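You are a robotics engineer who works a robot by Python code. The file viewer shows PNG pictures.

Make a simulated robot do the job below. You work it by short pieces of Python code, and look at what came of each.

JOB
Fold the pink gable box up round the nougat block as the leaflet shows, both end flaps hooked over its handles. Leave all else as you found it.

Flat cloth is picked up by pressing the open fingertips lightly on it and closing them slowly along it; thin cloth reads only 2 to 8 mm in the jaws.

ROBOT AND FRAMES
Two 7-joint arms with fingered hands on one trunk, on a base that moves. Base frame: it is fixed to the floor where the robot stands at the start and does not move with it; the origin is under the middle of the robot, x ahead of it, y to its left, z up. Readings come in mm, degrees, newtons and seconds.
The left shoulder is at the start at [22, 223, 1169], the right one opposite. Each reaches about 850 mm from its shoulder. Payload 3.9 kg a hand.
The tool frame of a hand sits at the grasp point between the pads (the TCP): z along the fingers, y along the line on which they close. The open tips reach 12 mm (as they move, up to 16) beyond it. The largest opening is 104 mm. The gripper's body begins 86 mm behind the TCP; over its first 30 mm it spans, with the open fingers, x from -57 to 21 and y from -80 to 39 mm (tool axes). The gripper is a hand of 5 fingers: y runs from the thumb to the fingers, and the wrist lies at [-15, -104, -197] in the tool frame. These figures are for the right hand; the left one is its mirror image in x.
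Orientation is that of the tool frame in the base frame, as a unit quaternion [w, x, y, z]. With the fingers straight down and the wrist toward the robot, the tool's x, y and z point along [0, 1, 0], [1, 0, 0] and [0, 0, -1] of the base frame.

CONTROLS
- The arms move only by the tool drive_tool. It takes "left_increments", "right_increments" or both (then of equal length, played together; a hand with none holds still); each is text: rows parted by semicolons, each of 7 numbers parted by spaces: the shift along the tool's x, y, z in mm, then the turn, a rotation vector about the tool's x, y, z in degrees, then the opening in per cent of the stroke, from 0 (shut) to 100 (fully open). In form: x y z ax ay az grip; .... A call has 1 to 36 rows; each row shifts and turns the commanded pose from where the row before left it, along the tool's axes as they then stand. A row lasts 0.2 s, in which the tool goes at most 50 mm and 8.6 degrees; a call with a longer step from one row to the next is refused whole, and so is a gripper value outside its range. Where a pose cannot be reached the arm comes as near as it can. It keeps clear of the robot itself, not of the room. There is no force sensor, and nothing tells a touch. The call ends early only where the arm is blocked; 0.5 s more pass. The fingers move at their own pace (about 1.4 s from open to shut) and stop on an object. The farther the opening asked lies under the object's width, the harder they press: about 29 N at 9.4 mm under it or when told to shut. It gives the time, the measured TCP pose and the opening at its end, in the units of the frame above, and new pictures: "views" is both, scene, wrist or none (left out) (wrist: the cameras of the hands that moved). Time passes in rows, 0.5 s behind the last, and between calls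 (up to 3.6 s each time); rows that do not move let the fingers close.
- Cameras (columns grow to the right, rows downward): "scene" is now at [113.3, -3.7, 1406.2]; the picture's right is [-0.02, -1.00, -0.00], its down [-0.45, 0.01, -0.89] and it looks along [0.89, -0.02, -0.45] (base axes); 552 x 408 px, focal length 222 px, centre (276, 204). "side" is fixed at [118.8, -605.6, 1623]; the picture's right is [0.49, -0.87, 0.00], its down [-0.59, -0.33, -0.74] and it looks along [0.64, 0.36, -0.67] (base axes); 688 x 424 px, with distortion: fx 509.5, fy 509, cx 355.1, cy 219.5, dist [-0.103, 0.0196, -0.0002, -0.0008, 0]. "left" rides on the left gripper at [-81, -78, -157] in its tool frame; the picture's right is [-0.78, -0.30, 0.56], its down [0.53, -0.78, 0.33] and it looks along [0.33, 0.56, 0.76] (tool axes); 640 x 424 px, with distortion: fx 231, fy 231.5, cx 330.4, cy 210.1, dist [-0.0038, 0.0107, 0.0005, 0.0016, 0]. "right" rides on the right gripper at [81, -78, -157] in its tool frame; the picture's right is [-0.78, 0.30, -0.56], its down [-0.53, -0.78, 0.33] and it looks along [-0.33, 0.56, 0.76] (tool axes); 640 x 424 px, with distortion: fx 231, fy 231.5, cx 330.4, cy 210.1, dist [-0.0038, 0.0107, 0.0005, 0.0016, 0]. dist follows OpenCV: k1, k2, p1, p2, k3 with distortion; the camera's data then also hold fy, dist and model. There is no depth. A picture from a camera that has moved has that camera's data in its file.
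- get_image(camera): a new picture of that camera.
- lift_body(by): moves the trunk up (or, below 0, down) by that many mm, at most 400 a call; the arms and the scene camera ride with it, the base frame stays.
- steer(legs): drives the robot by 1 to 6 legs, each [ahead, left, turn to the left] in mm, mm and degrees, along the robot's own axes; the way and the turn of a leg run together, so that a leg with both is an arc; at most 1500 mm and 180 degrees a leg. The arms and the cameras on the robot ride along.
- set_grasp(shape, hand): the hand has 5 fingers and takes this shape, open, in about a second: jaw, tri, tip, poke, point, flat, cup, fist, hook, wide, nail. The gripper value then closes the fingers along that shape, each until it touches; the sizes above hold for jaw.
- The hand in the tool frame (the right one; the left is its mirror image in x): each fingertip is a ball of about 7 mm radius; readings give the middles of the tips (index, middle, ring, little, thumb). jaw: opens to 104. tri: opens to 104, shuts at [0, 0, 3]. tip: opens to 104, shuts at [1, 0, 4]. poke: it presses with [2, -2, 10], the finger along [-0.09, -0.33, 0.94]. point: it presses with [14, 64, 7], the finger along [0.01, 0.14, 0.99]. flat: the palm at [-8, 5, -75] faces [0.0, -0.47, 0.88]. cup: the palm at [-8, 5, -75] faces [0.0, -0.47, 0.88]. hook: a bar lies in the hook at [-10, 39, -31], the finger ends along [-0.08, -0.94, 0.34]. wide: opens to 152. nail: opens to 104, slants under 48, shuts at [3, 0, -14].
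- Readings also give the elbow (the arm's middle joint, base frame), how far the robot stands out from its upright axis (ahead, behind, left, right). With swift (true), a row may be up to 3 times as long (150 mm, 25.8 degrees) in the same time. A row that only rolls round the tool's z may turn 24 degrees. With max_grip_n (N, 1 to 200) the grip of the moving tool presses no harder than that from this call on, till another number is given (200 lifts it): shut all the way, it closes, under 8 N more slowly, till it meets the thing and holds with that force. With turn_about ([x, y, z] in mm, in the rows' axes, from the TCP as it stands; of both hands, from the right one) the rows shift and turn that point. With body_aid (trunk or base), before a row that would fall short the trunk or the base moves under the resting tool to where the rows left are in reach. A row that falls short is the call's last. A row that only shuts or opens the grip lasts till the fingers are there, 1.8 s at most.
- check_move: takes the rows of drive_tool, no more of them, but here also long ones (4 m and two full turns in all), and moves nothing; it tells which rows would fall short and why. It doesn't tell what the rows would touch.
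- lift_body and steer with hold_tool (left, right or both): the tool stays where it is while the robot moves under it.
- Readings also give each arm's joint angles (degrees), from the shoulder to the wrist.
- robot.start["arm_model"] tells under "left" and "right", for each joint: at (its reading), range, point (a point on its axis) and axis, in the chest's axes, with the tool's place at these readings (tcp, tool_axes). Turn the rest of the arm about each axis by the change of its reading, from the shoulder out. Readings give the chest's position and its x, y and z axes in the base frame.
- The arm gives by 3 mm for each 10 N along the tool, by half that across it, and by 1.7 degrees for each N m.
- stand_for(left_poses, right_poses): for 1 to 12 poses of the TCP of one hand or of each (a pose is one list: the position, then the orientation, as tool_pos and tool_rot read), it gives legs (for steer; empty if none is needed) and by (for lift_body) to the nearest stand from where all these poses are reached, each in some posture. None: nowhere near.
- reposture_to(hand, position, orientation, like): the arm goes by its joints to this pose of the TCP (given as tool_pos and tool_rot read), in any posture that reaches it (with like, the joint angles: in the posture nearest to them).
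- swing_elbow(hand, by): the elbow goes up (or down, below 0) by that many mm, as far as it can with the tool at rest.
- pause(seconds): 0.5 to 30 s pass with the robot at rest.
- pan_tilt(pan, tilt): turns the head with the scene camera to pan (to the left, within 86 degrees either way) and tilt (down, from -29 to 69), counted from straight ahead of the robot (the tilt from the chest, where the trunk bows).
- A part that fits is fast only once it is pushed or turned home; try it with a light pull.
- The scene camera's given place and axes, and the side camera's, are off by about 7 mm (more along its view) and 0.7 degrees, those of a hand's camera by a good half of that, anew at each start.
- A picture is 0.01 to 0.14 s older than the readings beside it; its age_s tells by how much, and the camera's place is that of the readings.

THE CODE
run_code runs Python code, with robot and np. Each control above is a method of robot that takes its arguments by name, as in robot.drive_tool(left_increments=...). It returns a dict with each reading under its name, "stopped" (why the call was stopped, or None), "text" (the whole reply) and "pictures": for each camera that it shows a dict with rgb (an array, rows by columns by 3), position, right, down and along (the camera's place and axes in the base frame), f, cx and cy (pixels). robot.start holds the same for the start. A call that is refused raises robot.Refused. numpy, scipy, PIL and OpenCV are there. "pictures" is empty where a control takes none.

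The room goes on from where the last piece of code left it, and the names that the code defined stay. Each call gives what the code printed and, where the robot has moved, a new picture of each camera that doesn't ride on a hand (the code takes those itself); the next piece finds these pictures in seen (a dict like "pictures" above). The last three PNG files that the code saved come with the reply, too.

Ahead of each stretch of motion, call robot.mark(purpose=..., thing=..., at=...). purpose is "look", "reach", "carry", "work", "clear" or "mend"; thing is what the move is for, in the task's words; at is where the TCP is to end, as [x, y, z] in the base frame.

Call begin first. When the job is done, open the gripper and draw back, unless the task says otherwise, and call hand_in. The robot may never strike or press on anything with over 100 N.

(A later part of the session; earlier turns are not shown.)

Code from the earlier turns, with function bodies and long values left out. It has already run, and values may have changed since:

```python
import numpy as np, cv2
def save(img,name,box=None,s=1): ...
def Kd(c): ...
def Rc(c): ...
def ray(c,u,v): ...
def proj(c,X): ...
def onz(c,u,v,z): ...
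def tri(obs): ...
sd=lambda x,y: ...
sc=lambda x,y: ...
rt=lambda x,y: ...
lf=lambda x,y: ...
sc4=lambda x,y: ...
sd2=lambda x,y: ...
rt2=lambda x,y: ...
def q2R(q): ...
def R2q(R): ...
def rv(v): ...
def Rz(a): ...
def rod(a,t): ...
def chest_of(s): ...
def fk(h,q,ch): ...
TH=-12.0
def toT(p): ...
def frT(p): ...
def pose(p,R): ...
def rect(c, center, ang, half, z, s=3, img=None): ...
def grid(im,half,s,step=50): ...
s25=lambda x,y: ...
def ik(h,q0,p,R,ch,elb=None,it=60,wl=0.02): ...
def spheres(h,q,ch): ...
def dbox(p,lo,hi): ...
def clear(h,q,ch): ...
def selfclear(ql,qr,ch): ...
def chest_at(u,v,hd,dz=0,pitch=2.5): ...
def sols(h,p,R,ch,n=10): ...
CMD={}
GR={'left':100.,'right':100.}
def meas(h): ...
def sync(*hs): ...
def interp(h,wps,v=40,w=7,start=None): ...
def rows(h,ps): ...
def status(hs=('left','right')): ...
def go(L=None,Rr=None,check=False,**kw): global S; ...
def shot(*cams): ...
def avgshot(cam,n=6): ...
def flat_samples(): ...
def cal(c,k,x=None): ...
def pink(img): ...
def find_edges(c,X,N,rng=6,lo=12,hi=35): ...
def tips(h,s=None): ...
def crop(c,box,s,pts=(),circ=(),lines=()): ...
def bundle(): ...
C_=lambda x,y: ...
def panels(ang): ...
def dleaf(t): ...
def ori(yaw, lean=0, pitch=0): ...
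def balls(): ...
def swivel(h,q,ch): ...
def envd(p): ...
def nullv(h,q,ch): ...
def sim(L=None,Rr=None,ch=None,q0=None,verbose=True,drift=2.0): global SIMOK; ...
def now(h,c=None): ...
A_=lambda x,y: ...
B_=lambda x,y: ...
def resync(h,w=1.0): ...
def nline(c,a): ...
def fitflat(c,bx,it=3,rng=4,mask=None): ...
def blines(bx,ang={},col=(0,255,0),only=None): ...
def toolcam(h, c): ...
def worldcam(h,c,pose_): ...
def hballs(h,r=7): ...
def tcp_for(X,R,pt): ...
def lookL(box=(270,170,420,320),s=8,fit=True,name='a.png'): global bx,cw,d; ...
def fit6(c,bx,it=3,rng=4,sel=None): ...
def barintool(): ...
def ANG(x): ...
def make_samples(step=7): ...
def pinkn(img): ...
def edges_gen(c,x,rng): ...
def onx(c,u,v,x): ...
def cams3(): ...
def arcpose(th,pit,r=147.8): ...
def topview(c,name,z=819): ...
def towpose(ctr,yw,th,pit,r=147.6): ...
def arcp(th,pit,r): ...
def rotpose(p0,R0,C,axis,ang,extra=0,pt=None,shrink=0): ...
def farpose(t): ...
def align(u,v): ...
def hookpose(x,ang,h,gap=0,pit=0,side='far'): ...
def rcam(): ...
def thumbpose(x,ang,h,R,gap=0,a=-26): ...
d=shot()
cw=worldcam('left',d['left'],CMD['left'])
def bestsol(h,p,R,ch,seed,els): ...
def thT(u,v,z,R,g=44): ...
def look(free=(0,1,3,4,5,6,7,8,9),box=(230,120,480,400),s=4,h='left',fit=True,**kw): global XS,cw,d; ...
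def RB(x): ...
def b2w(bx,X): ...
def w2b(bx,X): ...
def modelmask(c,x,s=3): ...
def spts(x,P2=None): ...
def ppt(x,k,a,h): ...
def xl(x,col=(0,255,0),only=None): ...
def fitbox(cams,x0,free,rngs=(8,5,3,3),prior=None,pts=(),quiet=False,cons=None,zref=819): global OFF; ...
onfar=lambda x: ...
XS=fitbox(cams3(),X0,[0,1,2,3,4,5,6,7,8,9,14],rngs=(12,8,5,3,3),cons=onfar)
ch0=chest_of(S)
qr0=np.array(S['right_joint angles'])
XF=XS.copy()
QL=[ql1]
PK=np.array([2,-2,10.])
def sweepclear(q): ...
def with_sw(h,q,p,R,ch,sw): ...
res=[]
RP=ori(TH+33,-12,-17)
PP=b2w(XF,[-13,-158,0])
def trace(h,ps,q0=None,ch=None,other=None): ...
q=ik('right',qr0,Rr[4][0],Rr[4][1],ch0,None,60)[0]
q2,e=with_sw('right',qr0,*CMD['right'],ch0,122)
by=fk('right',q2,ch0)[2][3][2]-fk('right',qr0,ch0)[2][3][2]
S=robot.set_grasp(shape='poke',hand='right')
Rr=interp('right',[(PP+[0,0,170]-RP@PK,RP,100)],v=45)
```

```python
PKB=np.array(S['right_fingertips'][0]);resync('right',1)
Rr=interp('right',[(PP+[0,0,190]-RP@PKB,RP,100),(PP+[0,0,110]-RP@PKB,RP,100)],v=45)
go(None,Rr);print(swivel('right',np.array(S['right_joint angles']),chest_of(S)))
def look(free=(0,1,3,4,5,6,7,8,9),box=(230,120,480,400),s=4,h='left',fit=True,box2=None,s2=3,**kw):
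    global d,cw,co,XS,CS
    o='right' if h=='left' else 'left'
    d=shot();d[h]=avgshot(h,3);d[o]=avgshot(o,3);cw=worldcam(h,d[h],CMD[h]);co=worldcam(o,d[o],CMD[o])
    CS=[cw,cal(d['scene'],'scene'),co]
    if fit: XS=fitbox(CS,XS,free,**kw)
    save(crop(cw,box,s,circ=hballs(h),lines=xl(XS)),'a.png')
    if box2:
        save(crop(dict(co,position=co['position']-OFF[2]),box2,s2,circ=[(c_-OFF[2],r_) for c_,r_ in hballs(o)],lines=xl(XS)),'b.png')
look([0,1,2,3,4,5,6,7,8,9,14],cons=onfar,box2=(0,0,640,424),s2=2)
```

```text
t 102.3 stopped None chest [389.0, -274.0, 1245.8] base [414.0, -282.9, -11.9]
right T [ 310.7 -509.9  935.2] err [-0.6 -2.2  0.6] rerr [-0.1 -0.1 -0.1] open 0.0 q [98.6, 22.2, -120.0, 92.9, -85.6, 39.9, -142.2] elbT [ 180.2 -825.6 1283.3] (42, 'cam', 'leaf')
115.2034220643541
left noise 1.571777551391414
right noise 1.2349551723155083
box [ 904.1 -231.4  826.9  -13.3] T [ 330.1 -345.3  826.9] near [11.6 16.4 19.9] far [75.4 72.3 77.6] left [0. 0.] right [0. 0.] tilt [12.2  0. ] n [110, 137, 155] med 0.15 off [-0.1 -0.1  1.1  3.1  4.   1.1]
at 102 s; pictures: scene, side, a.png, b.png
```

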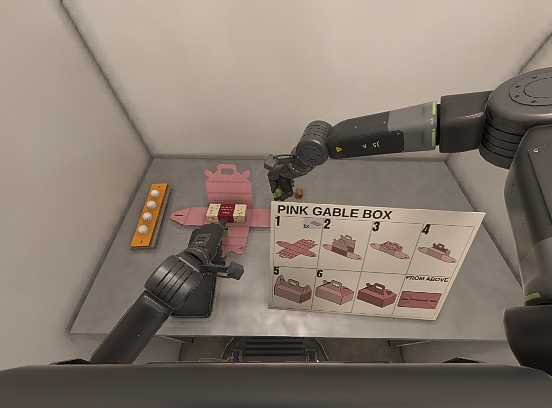

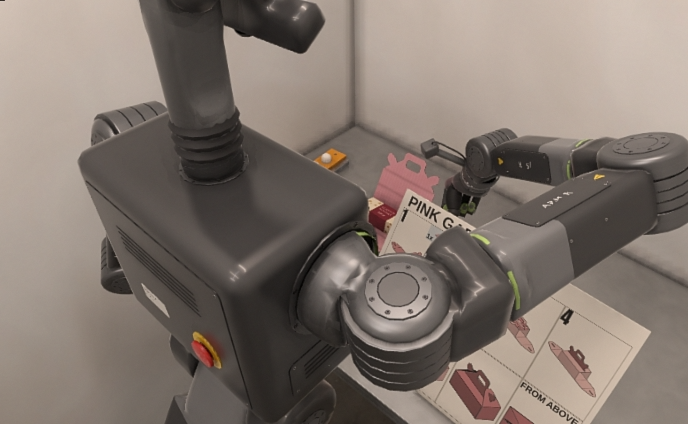

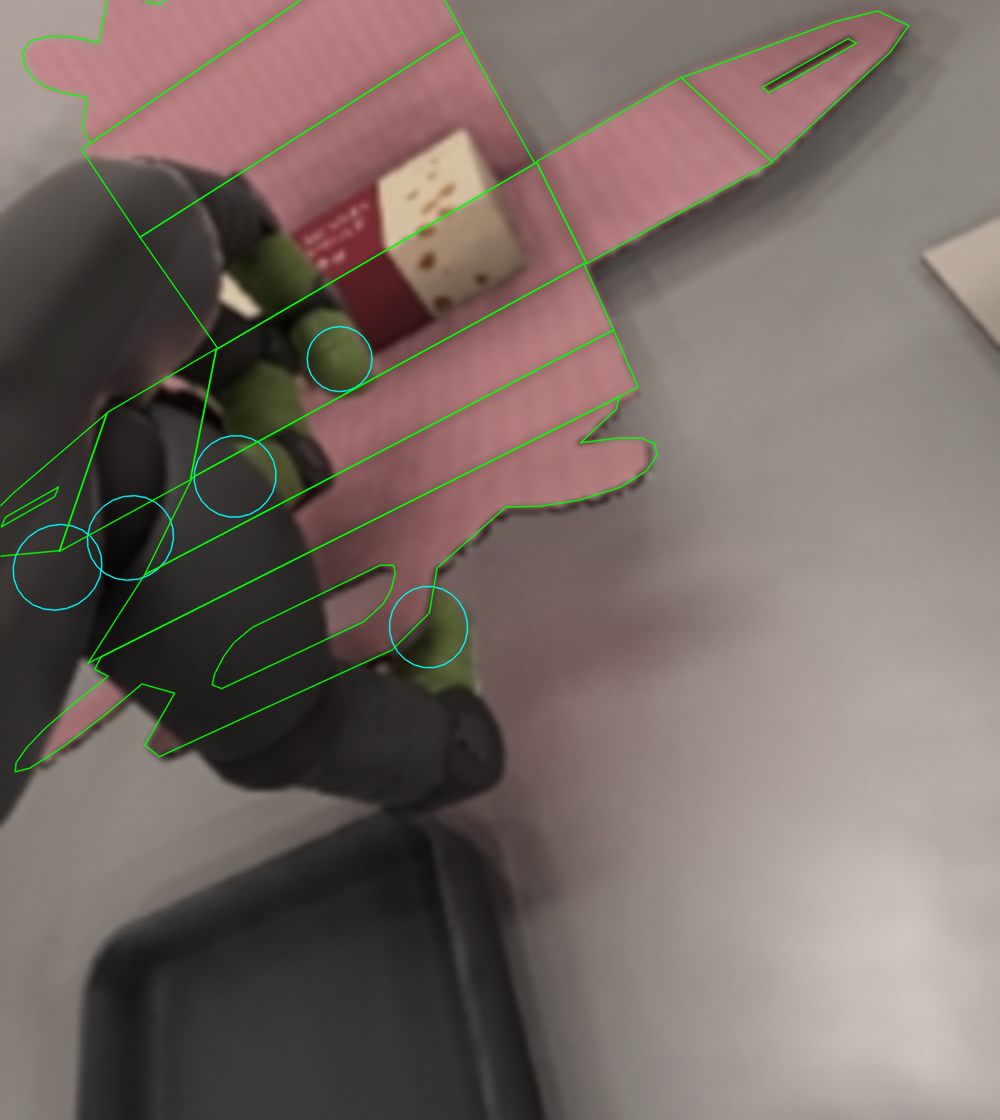

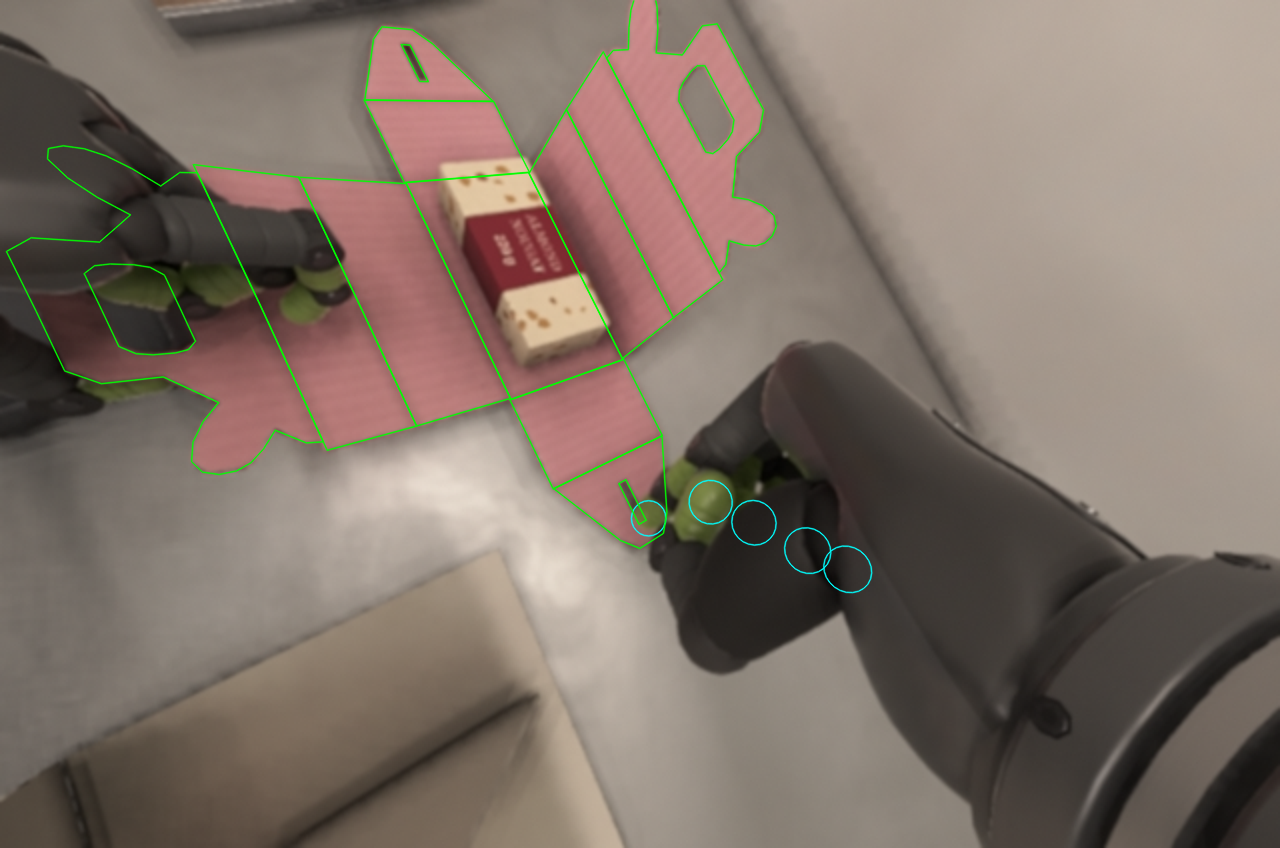

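```python
PT=b2w(XF,[-13,-156,0])+[OFF[2][0],OFF[2][1],0];PT[2]=0
Rr=interp('right',[(PT+[0,0,880]-RP@PKB,RP,100,2),(PT+[0,0,845]-RP@PKB,RP,100,2),(PT+[0,0,825.5]-RP@PKB,RP,100,4)],v=45)
trace('right',Rr[1::3])
robot.mark(purpose='work',thing='hold the pink gable box down by its right end',at=Rr[-1][0].tolist())
go(None,Rr[:4]);print(swivel('right',np.array(S['right_joint angles']),chest_of(S)))
if clear('right',S['right_joint angles'],chest_of(S))[0]>15 and not S['stopped']:
    go(None,Rr[4:])
    XS=XF.copy();XS[4:7]=(30,36,40);XS[14]=1
look([0,1,2,3,4,5,6,7,8,9,14],cons=onfar,box2=(0,0,640,424),s2=2,rngs=(12,8,5,3,3))
```

```text
[ 313.1 -501.1  885.6] [  93.   19. -122.   88.  -88.   36. -142.] e 0.0 sw 116 elb [ 190. -806. 1251.] (38, 'cam', 'leaf') (135, 'hand', 'cam')
[ 313.1 -501.1  845.7] [  88.   17. -123.   84.  -91.   33. -143.] e 0.0 sw 116 elb [ 192. -797. 1225.] (30, 'fore', 'leaf') (114, 'hand', 'cam')
[ 313.1 -501.1  831.1] [  87.   17. -124.   82.  -91.   32. -143.] e 0.0 sw 116 elb [ 192. -793. 1215.] (24, 'fore', 'leaf') (108, 'hand', 'cam')
t 103.6 stopped None chest [388.5, -273.6, 1249.9] base [414.0, -282.9, -11.9]
right T [ 312.7 -503.2  850.4] err [-0.8 -2.  -0.2] rerr [-0.1 -0.  -0.1] open 0.0 q [88.4, 17.6, -122.9, 84.3, -91.3, 33.4, -142.0] elbT [ 192.8 -799.1 1228.7] (33, 'fore', 'leaf')
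115.8148406845161
t 105.0 stopped None chest [388.2, -273.5, 1249.8] base [414.0, -282.9, -11.9]
right T [ 312.9 -503.   832.4] err [-0.5 -1.9  1.3] rerr [-0.1 -0.  -0.2] open 0.0 q [85.9, 16.8, -123.2, 81.8, -91.9, 32.2, -142.9] elbT [ 191.3 -794.6 1215.1] (24, 'fore', 'leaf')
left noise 2.417430952667566
right noise 1.193200981686759
box [ 903.  -231.4  819.2  -13.3] T [ 329.1 -345.5  819.2] near [24.3 33.7 39.7] far [75.3 73.6 78.2] left [0. 0.] right [0. 0.] tilt [1.6 0. ] n [108, 134, 65] med 0.13 off [ 0.   0.1  1.2  2.6  3.2 -0.3]
at 105 s; pictures: scene, side, a.png, b.png
```

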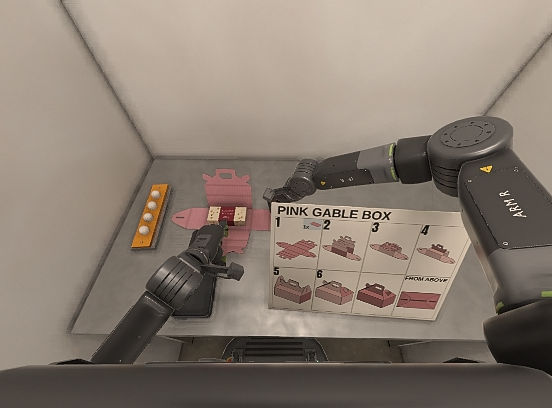

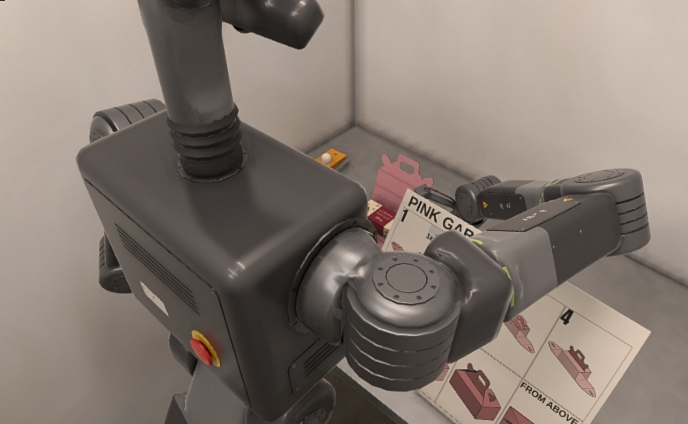

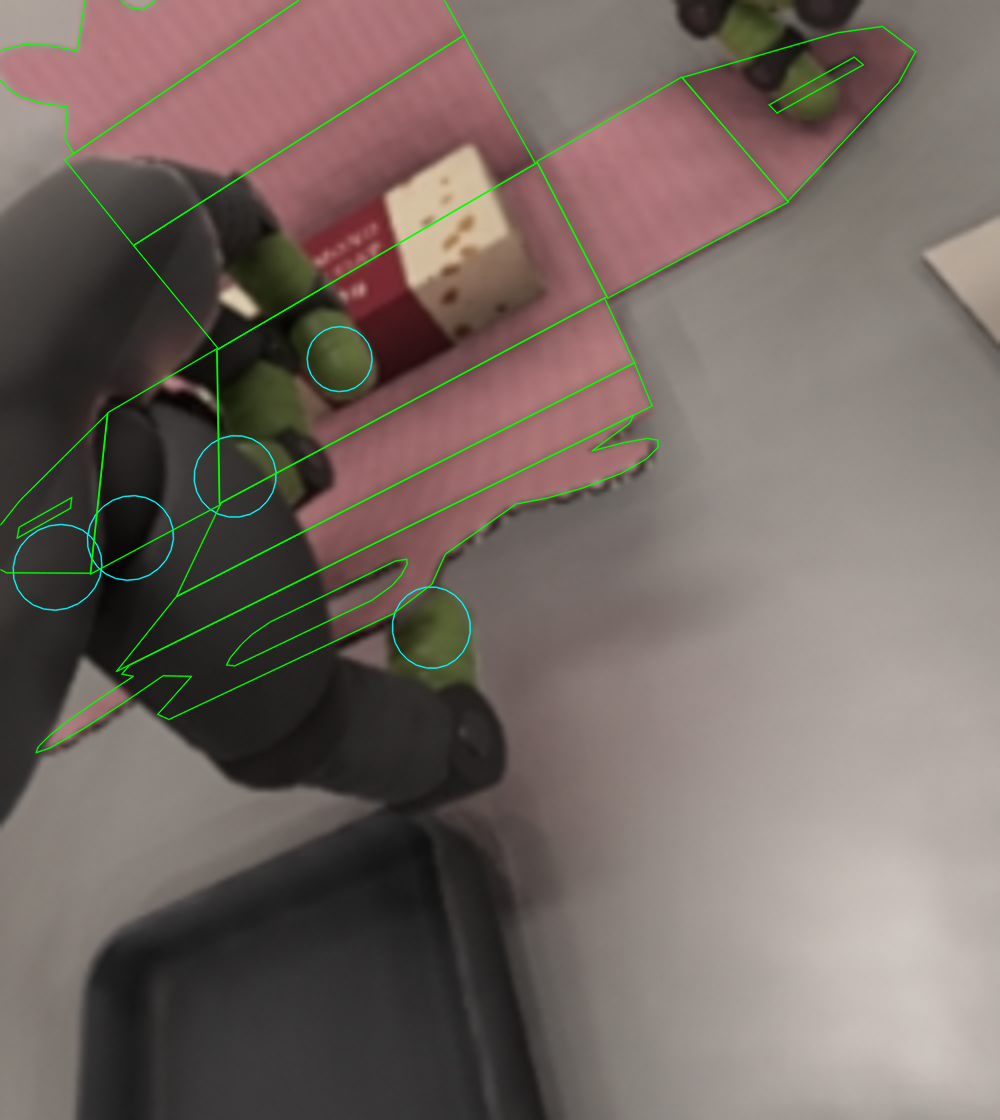

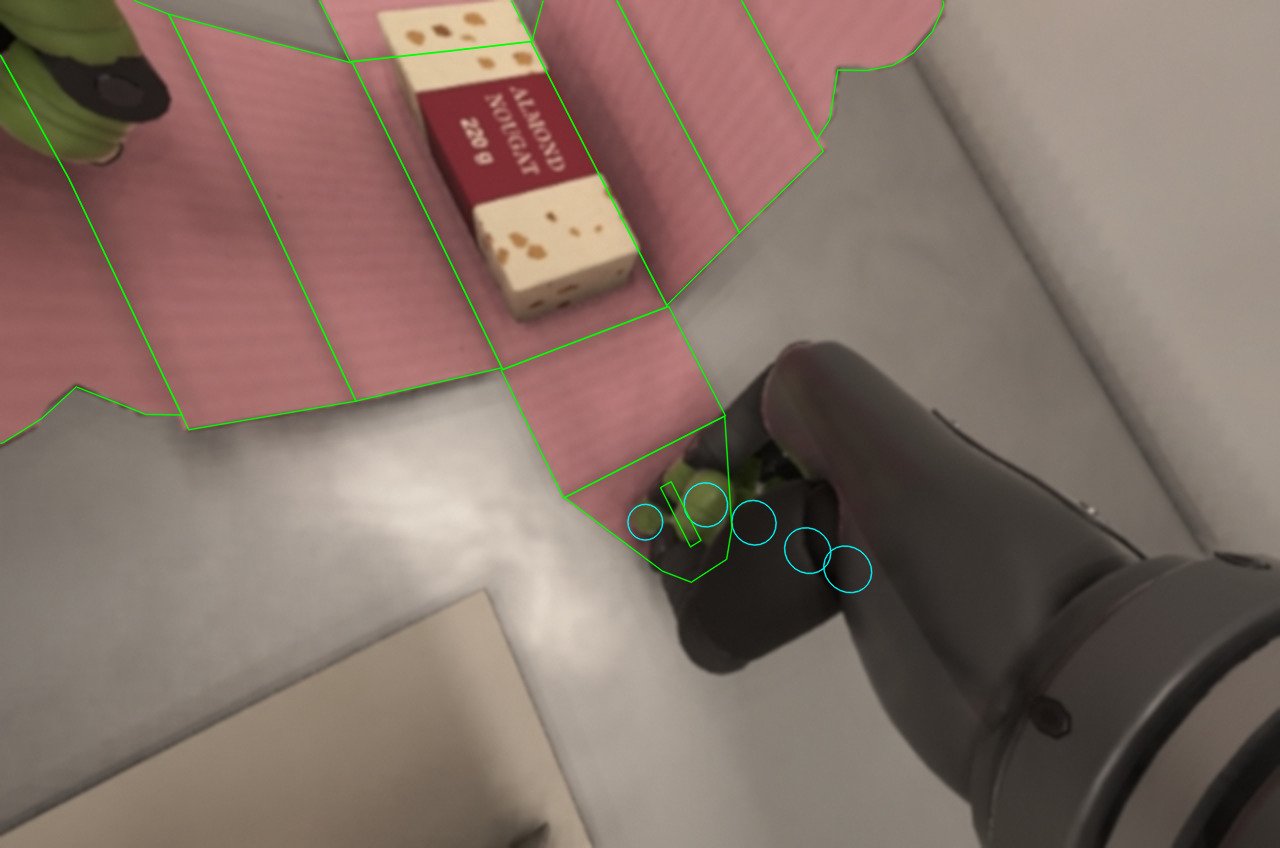

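```python
def panelco(x,k,X):
    o,e,dd,_,_=panels(ANG(x))[k];w=w2b(x,X)-o;return np.array([w@e,w@dd,w@np.cross(e,dd)])
THB=np.array(S['left_fingertips'][4]);print(panelco(XS,'nearhandle',hballs('left')[4][0]))
XF=XS.copy();XF[14]=0;XF[2]=819;Y0=XF[3]
def thp(ang,h,R,gap=0,a=-25,g=44,pt=None):
    xx=XF.copy();xx[4:7]=ang
    o,e,dd,_,_=panels(ANG(xx))['nearhandle'];n=np.array([-dd[2],0,dd[0]])*(1 if True else -1)
    n=np.array([-dd[2],0,dd[0]]) if False else np.array([-np.sin(np.radians(ang[2])),0,-np.cos(np.radians(ang[2]))])
    return b2w(xx,o+h*dd+a*e+n*(7.7+gap))-R@(THB if pt is None else pt),R,g
L=[]
for ang,h in [(27,46),(33,44),(41,43),(50,42),(59,42),(68,42),(76,42),(82,42)]:
    L.append(thp((ang,ang+10,ang+16),h,ori(Y0,8,13+5*(ang-24)/58)))
for p,R,g in L: print(toT(p+R@THB),end=' ')
print();sim(L)
if SIMOK>15:
    robot.mark(purpose='work',thing='near long wall of the pink gable box',at=L[-1][0].tolist())
    go(L);XS[4:7]=(82,92,98)
    look([0,1,3,4,5,6,7,8,9,14],box2=(0,0,640,424),s2=2,rngs=(12,8,5,3,3))
    print(panelco(XS,'nearhandle',hballs('left')[4][0]))
```

```text
[-23.4  47.3  -8.7]
[ 168.1 -367.   893.6] [ 177.9 -367.2  904.2] [ 191.3 -367.5  917.8] [ 208.4 -367.9  930.7] [ 226.8 -368.3  941.7] [ 246.7 -368.7  949.7] [ 265.3 -369.1  954.1] [ 279.6 -369.4  955.7] 
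 sim left min clear (37, 'cam', 'leaf') row 7 ikerr 0 q [ 18.6  30.4 -37.2 126.1   1.7 -75.8  51.9] sw 40 elbT [ -20.4 -114.3  980.8]
 sim self (64, 'cam', 'cam', 7)
t 107.9 stopped None chest [388.4, -274.0, 1249.9] base [414.0, -282.9, -11.9]
left T [ 312.1 -367.9  952.5] err [-0.8  1.9  0.5] rerr [ 0.3  0.  -0.2] open 46.2 q [10.6, 19.3, -25.5, 126.7, -0.6, -76.1, 36.8] elbT [ -53.1 -170.6  947.9] (39, 'cam', 'leaf')
left noise 3.276465912691835
right noise 1.4380876482917206
box [ 905.6 -231.5  819.2  -13.4] T [ 331.6 -345.1  819.2] near [80.  91.  91.8] far [73.9 75.8 78.5] left [0. 0.] right [0. 0.] tilt [1.9 0. ] n [80, 59, 57] med 0.15 off [-0.6  0.5  0.6  1.2  3.7 -0.9]
[-25.2  41.6  -9. ]
at 108 s; pictures: scene, side, a.png, b.png
```

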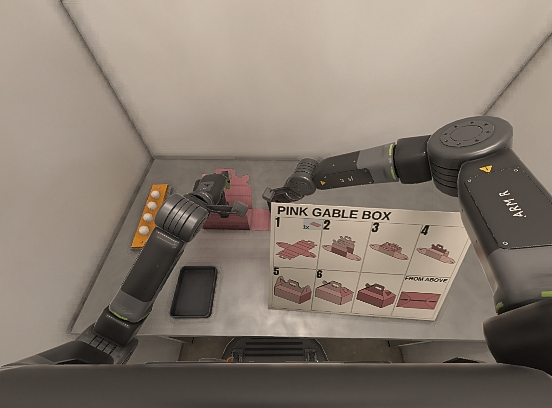

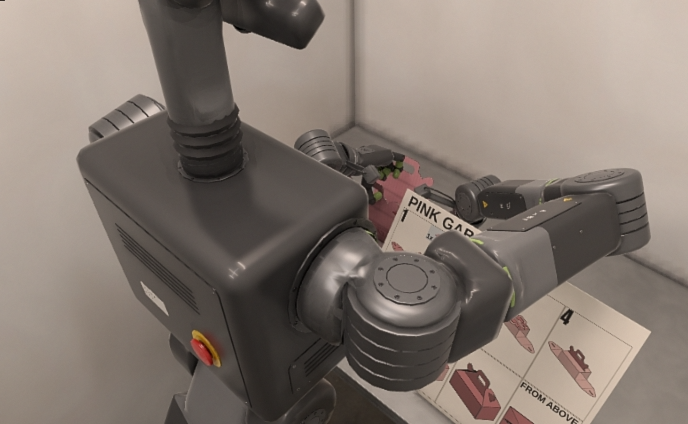

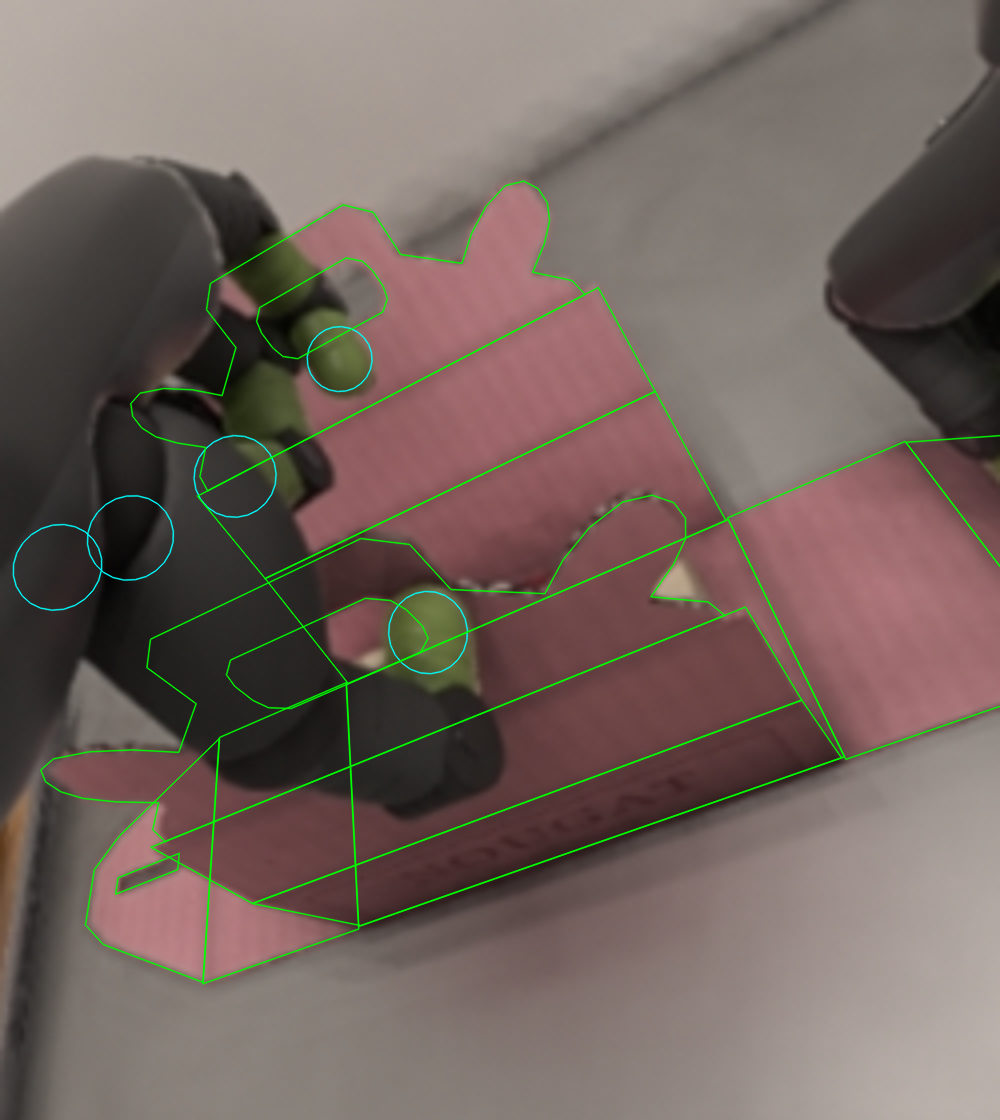

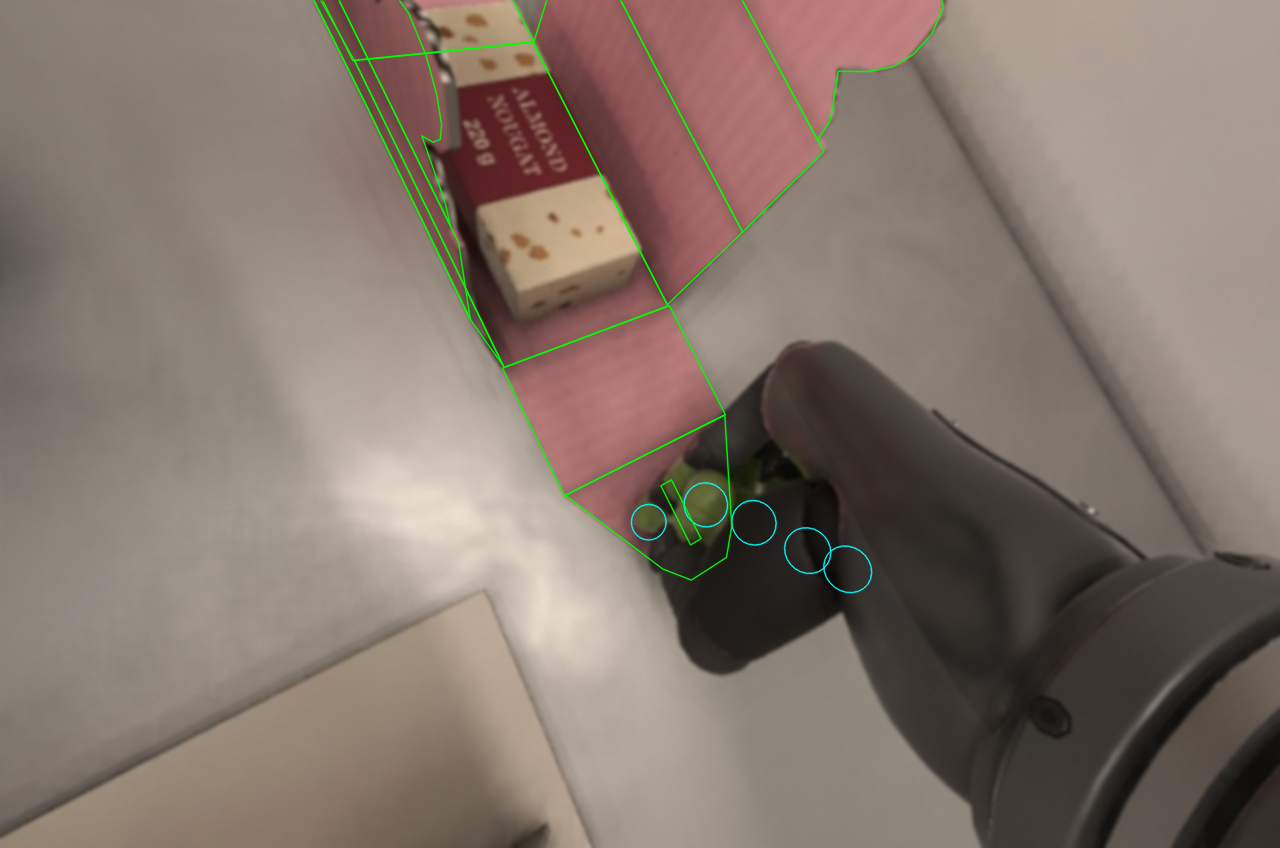

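```python
robot.mark(purpose='reach',thing='both handles of the pink gable box',at=b2w(XF,[0,15,98]).tolist())
S=robot.set_grasp(shape='jaw',hand='left');GR['left']=100;print(S['left_fingertips'],S['left_opening']);status(['left'])
XS[4:7]=(72,81,84)
look([0,1,3,4,5,6,7,8,9,14],box=(200,100,520,420),s=3,box2=(0,0,640,424),s2=2,rngs=(12,8,5,3,3))
print(panelco(XS,'nearhandle',hballs('left')[4][0]),[np.round(w2b(XS,c_)) for c_,r_ in hballs('left')], w2b(XS,ppt(XS,'farhandle',0,60.3)))
```

```text
[[-4.8, 60.1, 2.0], [10.9, 55.6, 3.9], [27.3, 53.1, 1.0], [43.6, 48.8, -15.2], [1.0, -56.6, 2.7]] 97.3
t 108.8 stopped None chest [388.2, -274.0, 1249.9] base [414.0, -282.9, -11.9]
left T [ 312.2 -368.   952.4] err [-0.7  1.8  0.4] rerr [ 0.3  0.  -0.2] open 97.3 q [10.6, 19.3, -25.5, 126.6, -0.5, -76.1, 36.8] elbT [ -53.1 -170.6  947.9] (39, 'cam', 'leaf')
left noise 3.0505693226627244
right noise 5.122981133160467
box [ 905.4 -231.6  819.2  -13.3] T [ 331.4 -345.3  819.2] near [74.7 81.9 81.1] far [75.3 73.5 78.9] left [0. 0.] right [0. 0.] tilt [1.5 0. ] n [82, 47, 54] med 0.14 off [-0.7  0.4  0.3  1.3  3.4 -2.1]
[-26.6  20.4  -9.4] [array([ 36., -27., 151.]), array([ 33., -12., 146.]), array([ 29.,   5., 145.]), array([ 20.,  23., 157.]), array([-74., -27., 111.])] [ 77.8  -0.  150.3]
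at 109 s; pictures: scene, side, a.png, b.png
```

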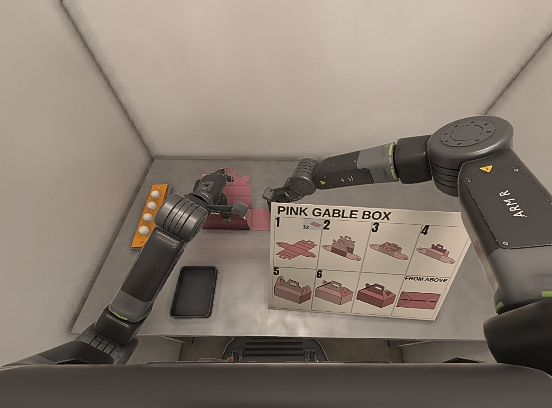

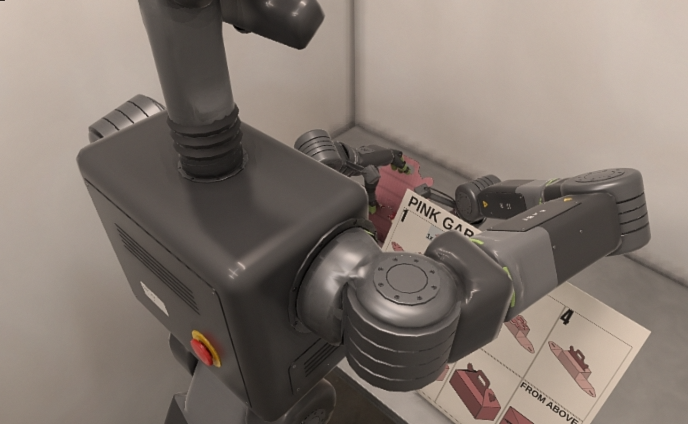

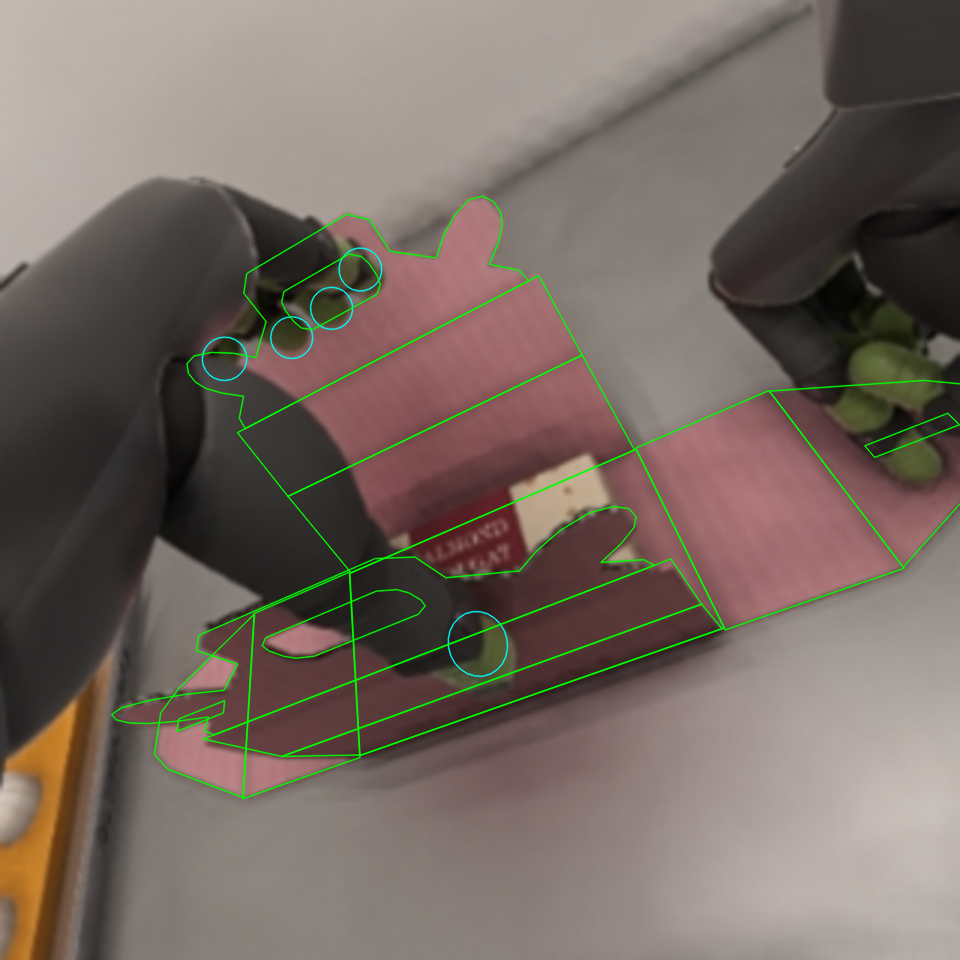

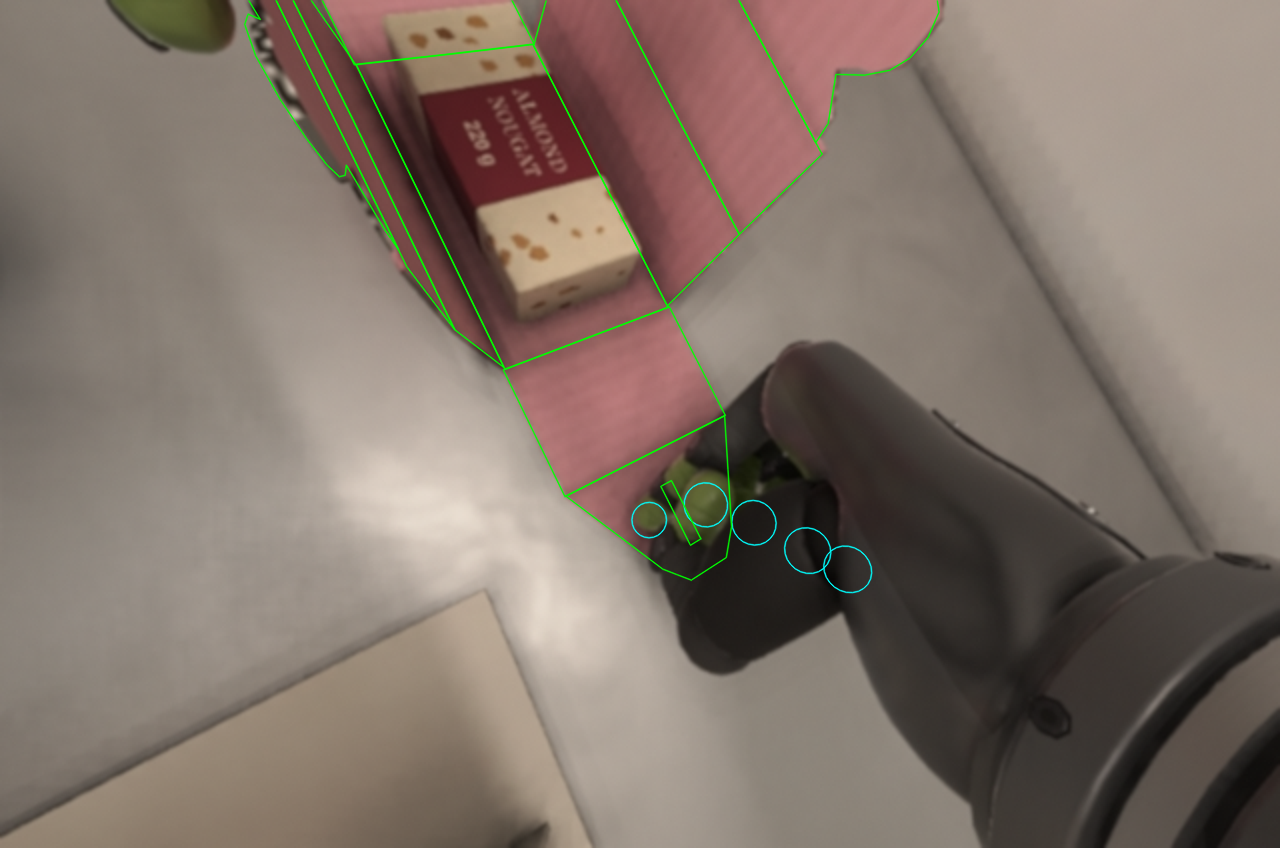

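```python
XF=XS.copy();XF[14]=0;XF[2]=819;Y0=XF[3];JT=np.array([0,-59,2.])
def jt(b,a,z,lean,pit,n=None):
    R=ori(Y0,lean,pit);w=(b2w(XF,[b,a,z])-R@JT,R,100)
    return w+((n,) if n else ())
wp=[jt(-64,-25,120,7,25,2),jt(-38,-25,123,7,25),jt(-13,-25,121,7,25),jt(-20,-25,112,9,13),jt(-31,-16,103,12,3),jt(-59,14,99,15,0)]
L=interp('left',wp,v=18,w=6)
for p,R,g in L: print(np.round(w2b(XF,p+R@JT)),np.round(w2b(XF,p+R@[11,59,4])),end='; ')
print();sim(L,drift=0);go(L,check=True)
```

```text
[-69. -26. 116.] [ 42. -10. 156.]; [-64. -25. 120.] [ 44.  -8. 166.]; [-51. -25. 122.] [ 57.  -8. 168.]; [-38. -25. 123.] [ 70.  -8. 169.]; [-26. -25. 122.] [ 82.  -8. 168.]; [-13. -25. 121.] [ 95.  -8. 167.]; [-16. -25. 118.] [ 95.  -9. 157.]; [-18. -25. 115.] [ 96. -10. 146.]; [-20. -25. 112.] [ 95. -10. 135.]; [-26. -21. 107.] [ 91.  -7. 120.]; [-31. -16. 103.] [ 87.  -4. 105.]; [-40.  -6. 102.] [ 78.   5. 101.]; [-50.   4. 100.] [68. 15. 98.]; [-59.  14.  99.] [59. 24. 94.]; 
 sim left min clear (35, 'cam', 'leaf') row 2 ikerr 0 q [ 18.1  22.7 -16.7 112.6  26.3 -81.6  30. ] sw 28 elbT [ -14.4 -149.2  966.1]
 sim self (37, 'cam', 'cam', 5)
every row is in reach
left fingertips at the last pose, as now bent (base frame): [[964.0, -237.0, 919.0], [968.0, -221.0, 914.0], [971.0, -204.0, 912.0], [970.0, -184.0, 926.0], [850.0, -203.0, 920.0]]
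at 109 s; pictures: scene, side
```

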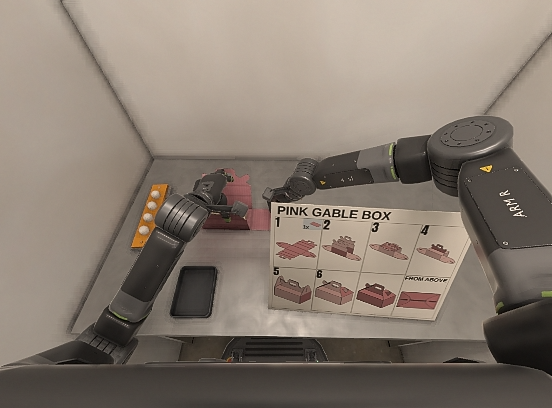

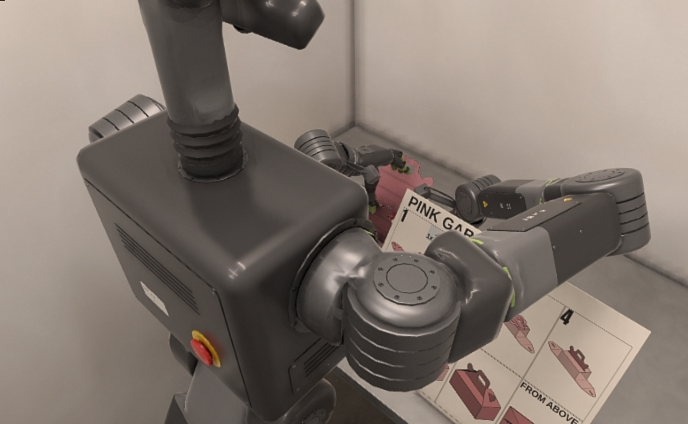

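```python
wp[-1]=jt(-59,14,101,15,0)
L=interp('left',wp,v=18,w=6);L2=L[10:]
go(L[:10]);XS[4:7]=(98,107,108)
look([0,1,3,4,5,6,7,8,9,14],box=(200,100,520,420),s=3,box2=(0,0,640,424),s2=2,rngs=(12,8,5,3,3))
print(panelco(XS,'nearhandle',hballs('left')[4][0]),[np.round(w2b(XS,c_)) for c_,r_ in hballs('left')], w2b(XS,ppt(XS,'farhandle',0,60.3)))
```

```text
t 111.6 stopped None chest [389.2, -273.3, 1248.6] base [414.0, -282.9, -11.9]
left T [ 362.7 -364.3  936.7] err [-0.6  0.7  0.2] rerr [ 0.2  0.2 -0.1] open 95.3 q [22.0, 18.3, -23.2, 112.0, 13.8, -79.5, 33.1] elbT [   7.1 -174.4  963.7] (72, 'cam', 'leaf')
left noise 6.439130013379885
right noise 3.285330550692469
box [ 905.6 -231.8  819.2  -13.4] T [ 331.7 -345.4  819.2] near [ 89.8 117.4 108. ] far [79.9 84.  88.3] left [0. 0.] right [0. 0.] tilt [2.6 0. ] n [107, 79, 62] med 0.22 off [-0.   1.6 -1.   0.4  3.9 -0.1]
[-20.8  12.3 -12.6] [array([ 85., -24., 127.]), array([ 85.,  -7., 124.]), array([ 86.,  10., 125.]), array([ 80.,  28., 139.]), array([-31., -21., 106.])] [ 56.5   0.  153.8]
at 116 s; pictures: scene, side, a.png, b.png
```

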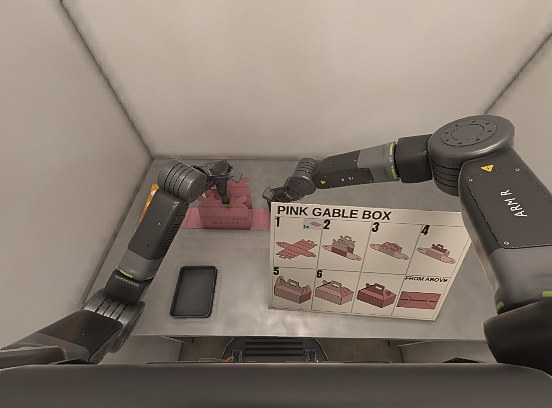

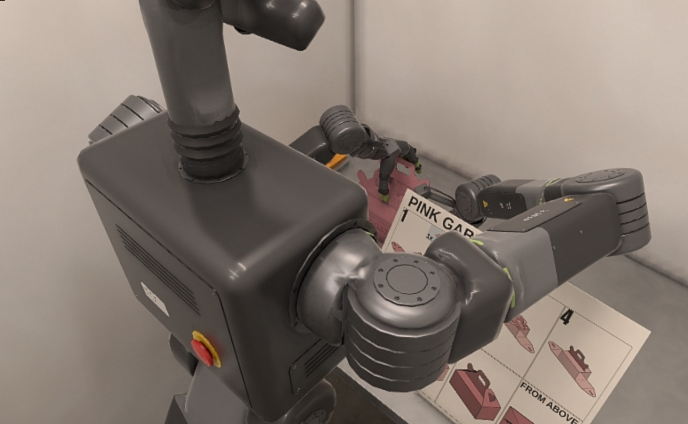

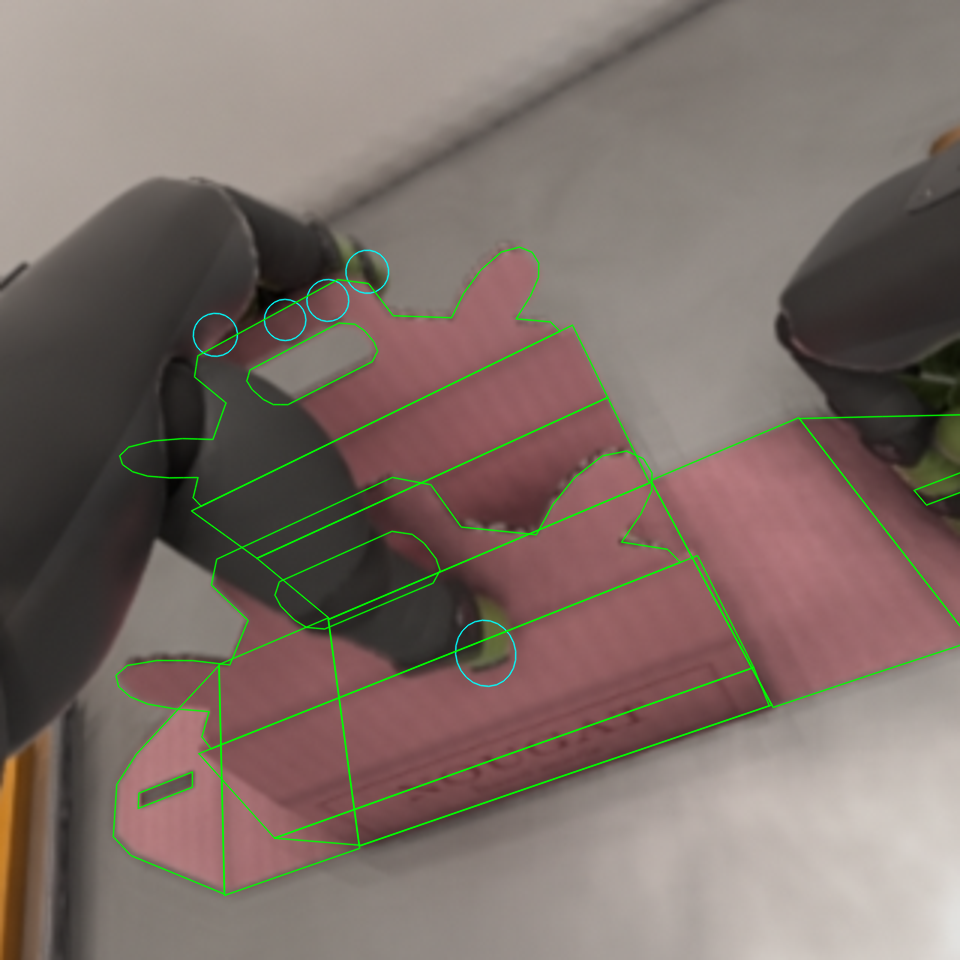

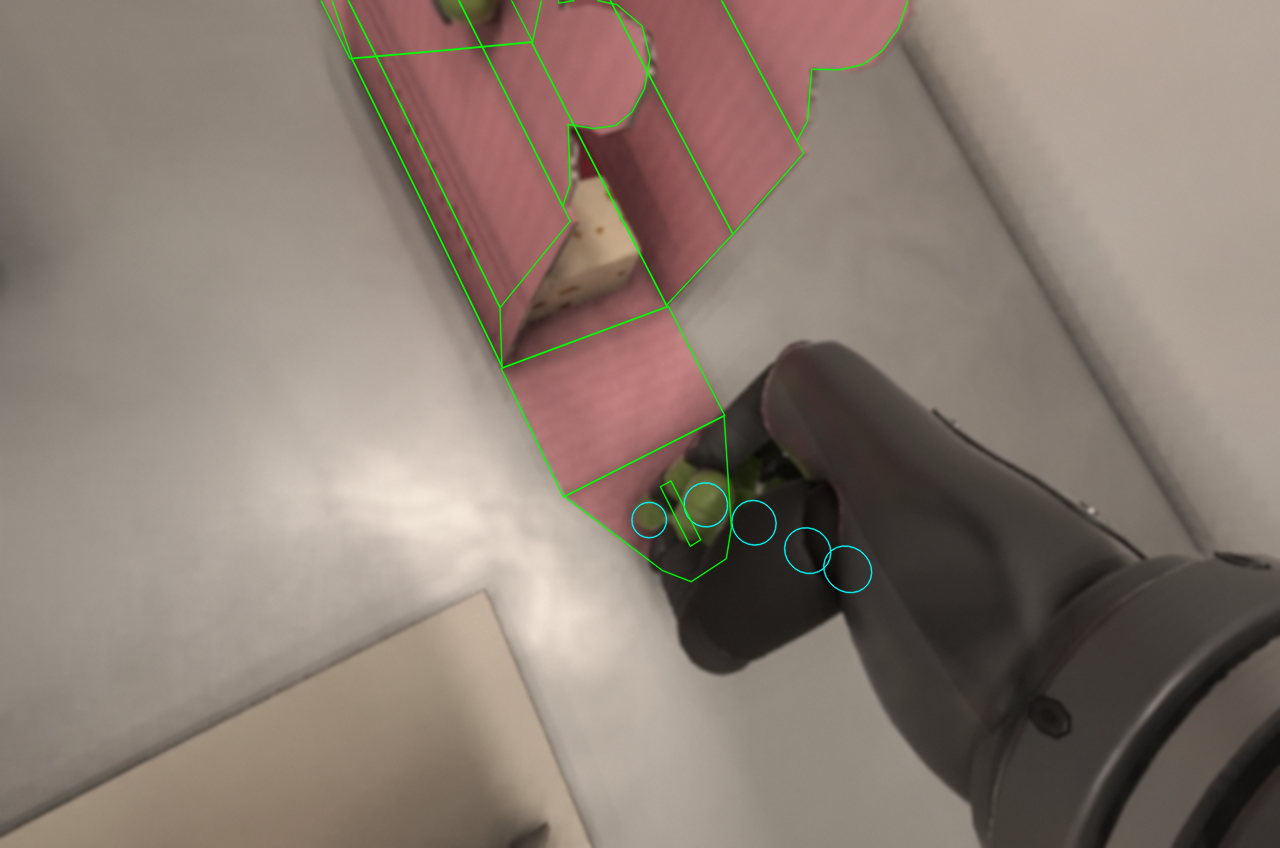

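```python
go(L2);XS[4:10]=(84,90,92,88,94,97);XS[14]=0.5
look([0,1,3,4,5,6,7,8,9,14],box=(200,100,520,420),s=3,box2=(0,0,640,424),s2=2,rngs=(12,8,5,3,3))
print(panelco(XS,'nearhandle',hballs('left')[4][0]),[np.round(w2b(XS,c_)) for c_,r_ in hballs('left')], w2b(XS,CMD['left'][0]),S['left_fingertips'])
```

```text
t 119.4 stopped None chest [388.8, -273.1, 1248.6] base [414.0, -282.9, -11.9]
left T [ 329.7 -329.1  922.4] err [-1.6  2.   0.5] rerr [ 0.2 -0.1 -0.2] open 96.7 q [18.4, 23.0, -16.7, 113.4, 26.6, -82.4, 30.1] elbT [ -13.1 -149.4  968.1] (94, 'upper', 'table')
left noise 3.355816448335189
right noise 2.423494710530297
box [ 905.1 -230.7  819.2  -13.3] T [ 330.9 -344.4  819.2] near [ 81.4 101.   92.6] far [95.  97.  99.4] left [0. 0.] right [0. 0.] tilt [2.9 0. ] n [101, 99, 76] med 0.15 off [ 0.4 -0.  -0.   1.2  2.7 -1.2]
[ 13.5   4.3 -22.9] [array([ 54.,   7., 104.]), array([ 54.,  23., 100.]), array([56., 40., 99.]), array([ 52.,  60., 112.]), array([-64.,  13.,  99.])] [ -4.7  13.7 102.6] [[-6.2, 59.0, 3.2], [10.9, 58.7, 3.1], [27.1, 60.1, -0.3], [42.8, 56.9, -18.2], [0.0, -59.7, 1.1]]
at 120 s; pictures: scene, side, a.png, b.png
```

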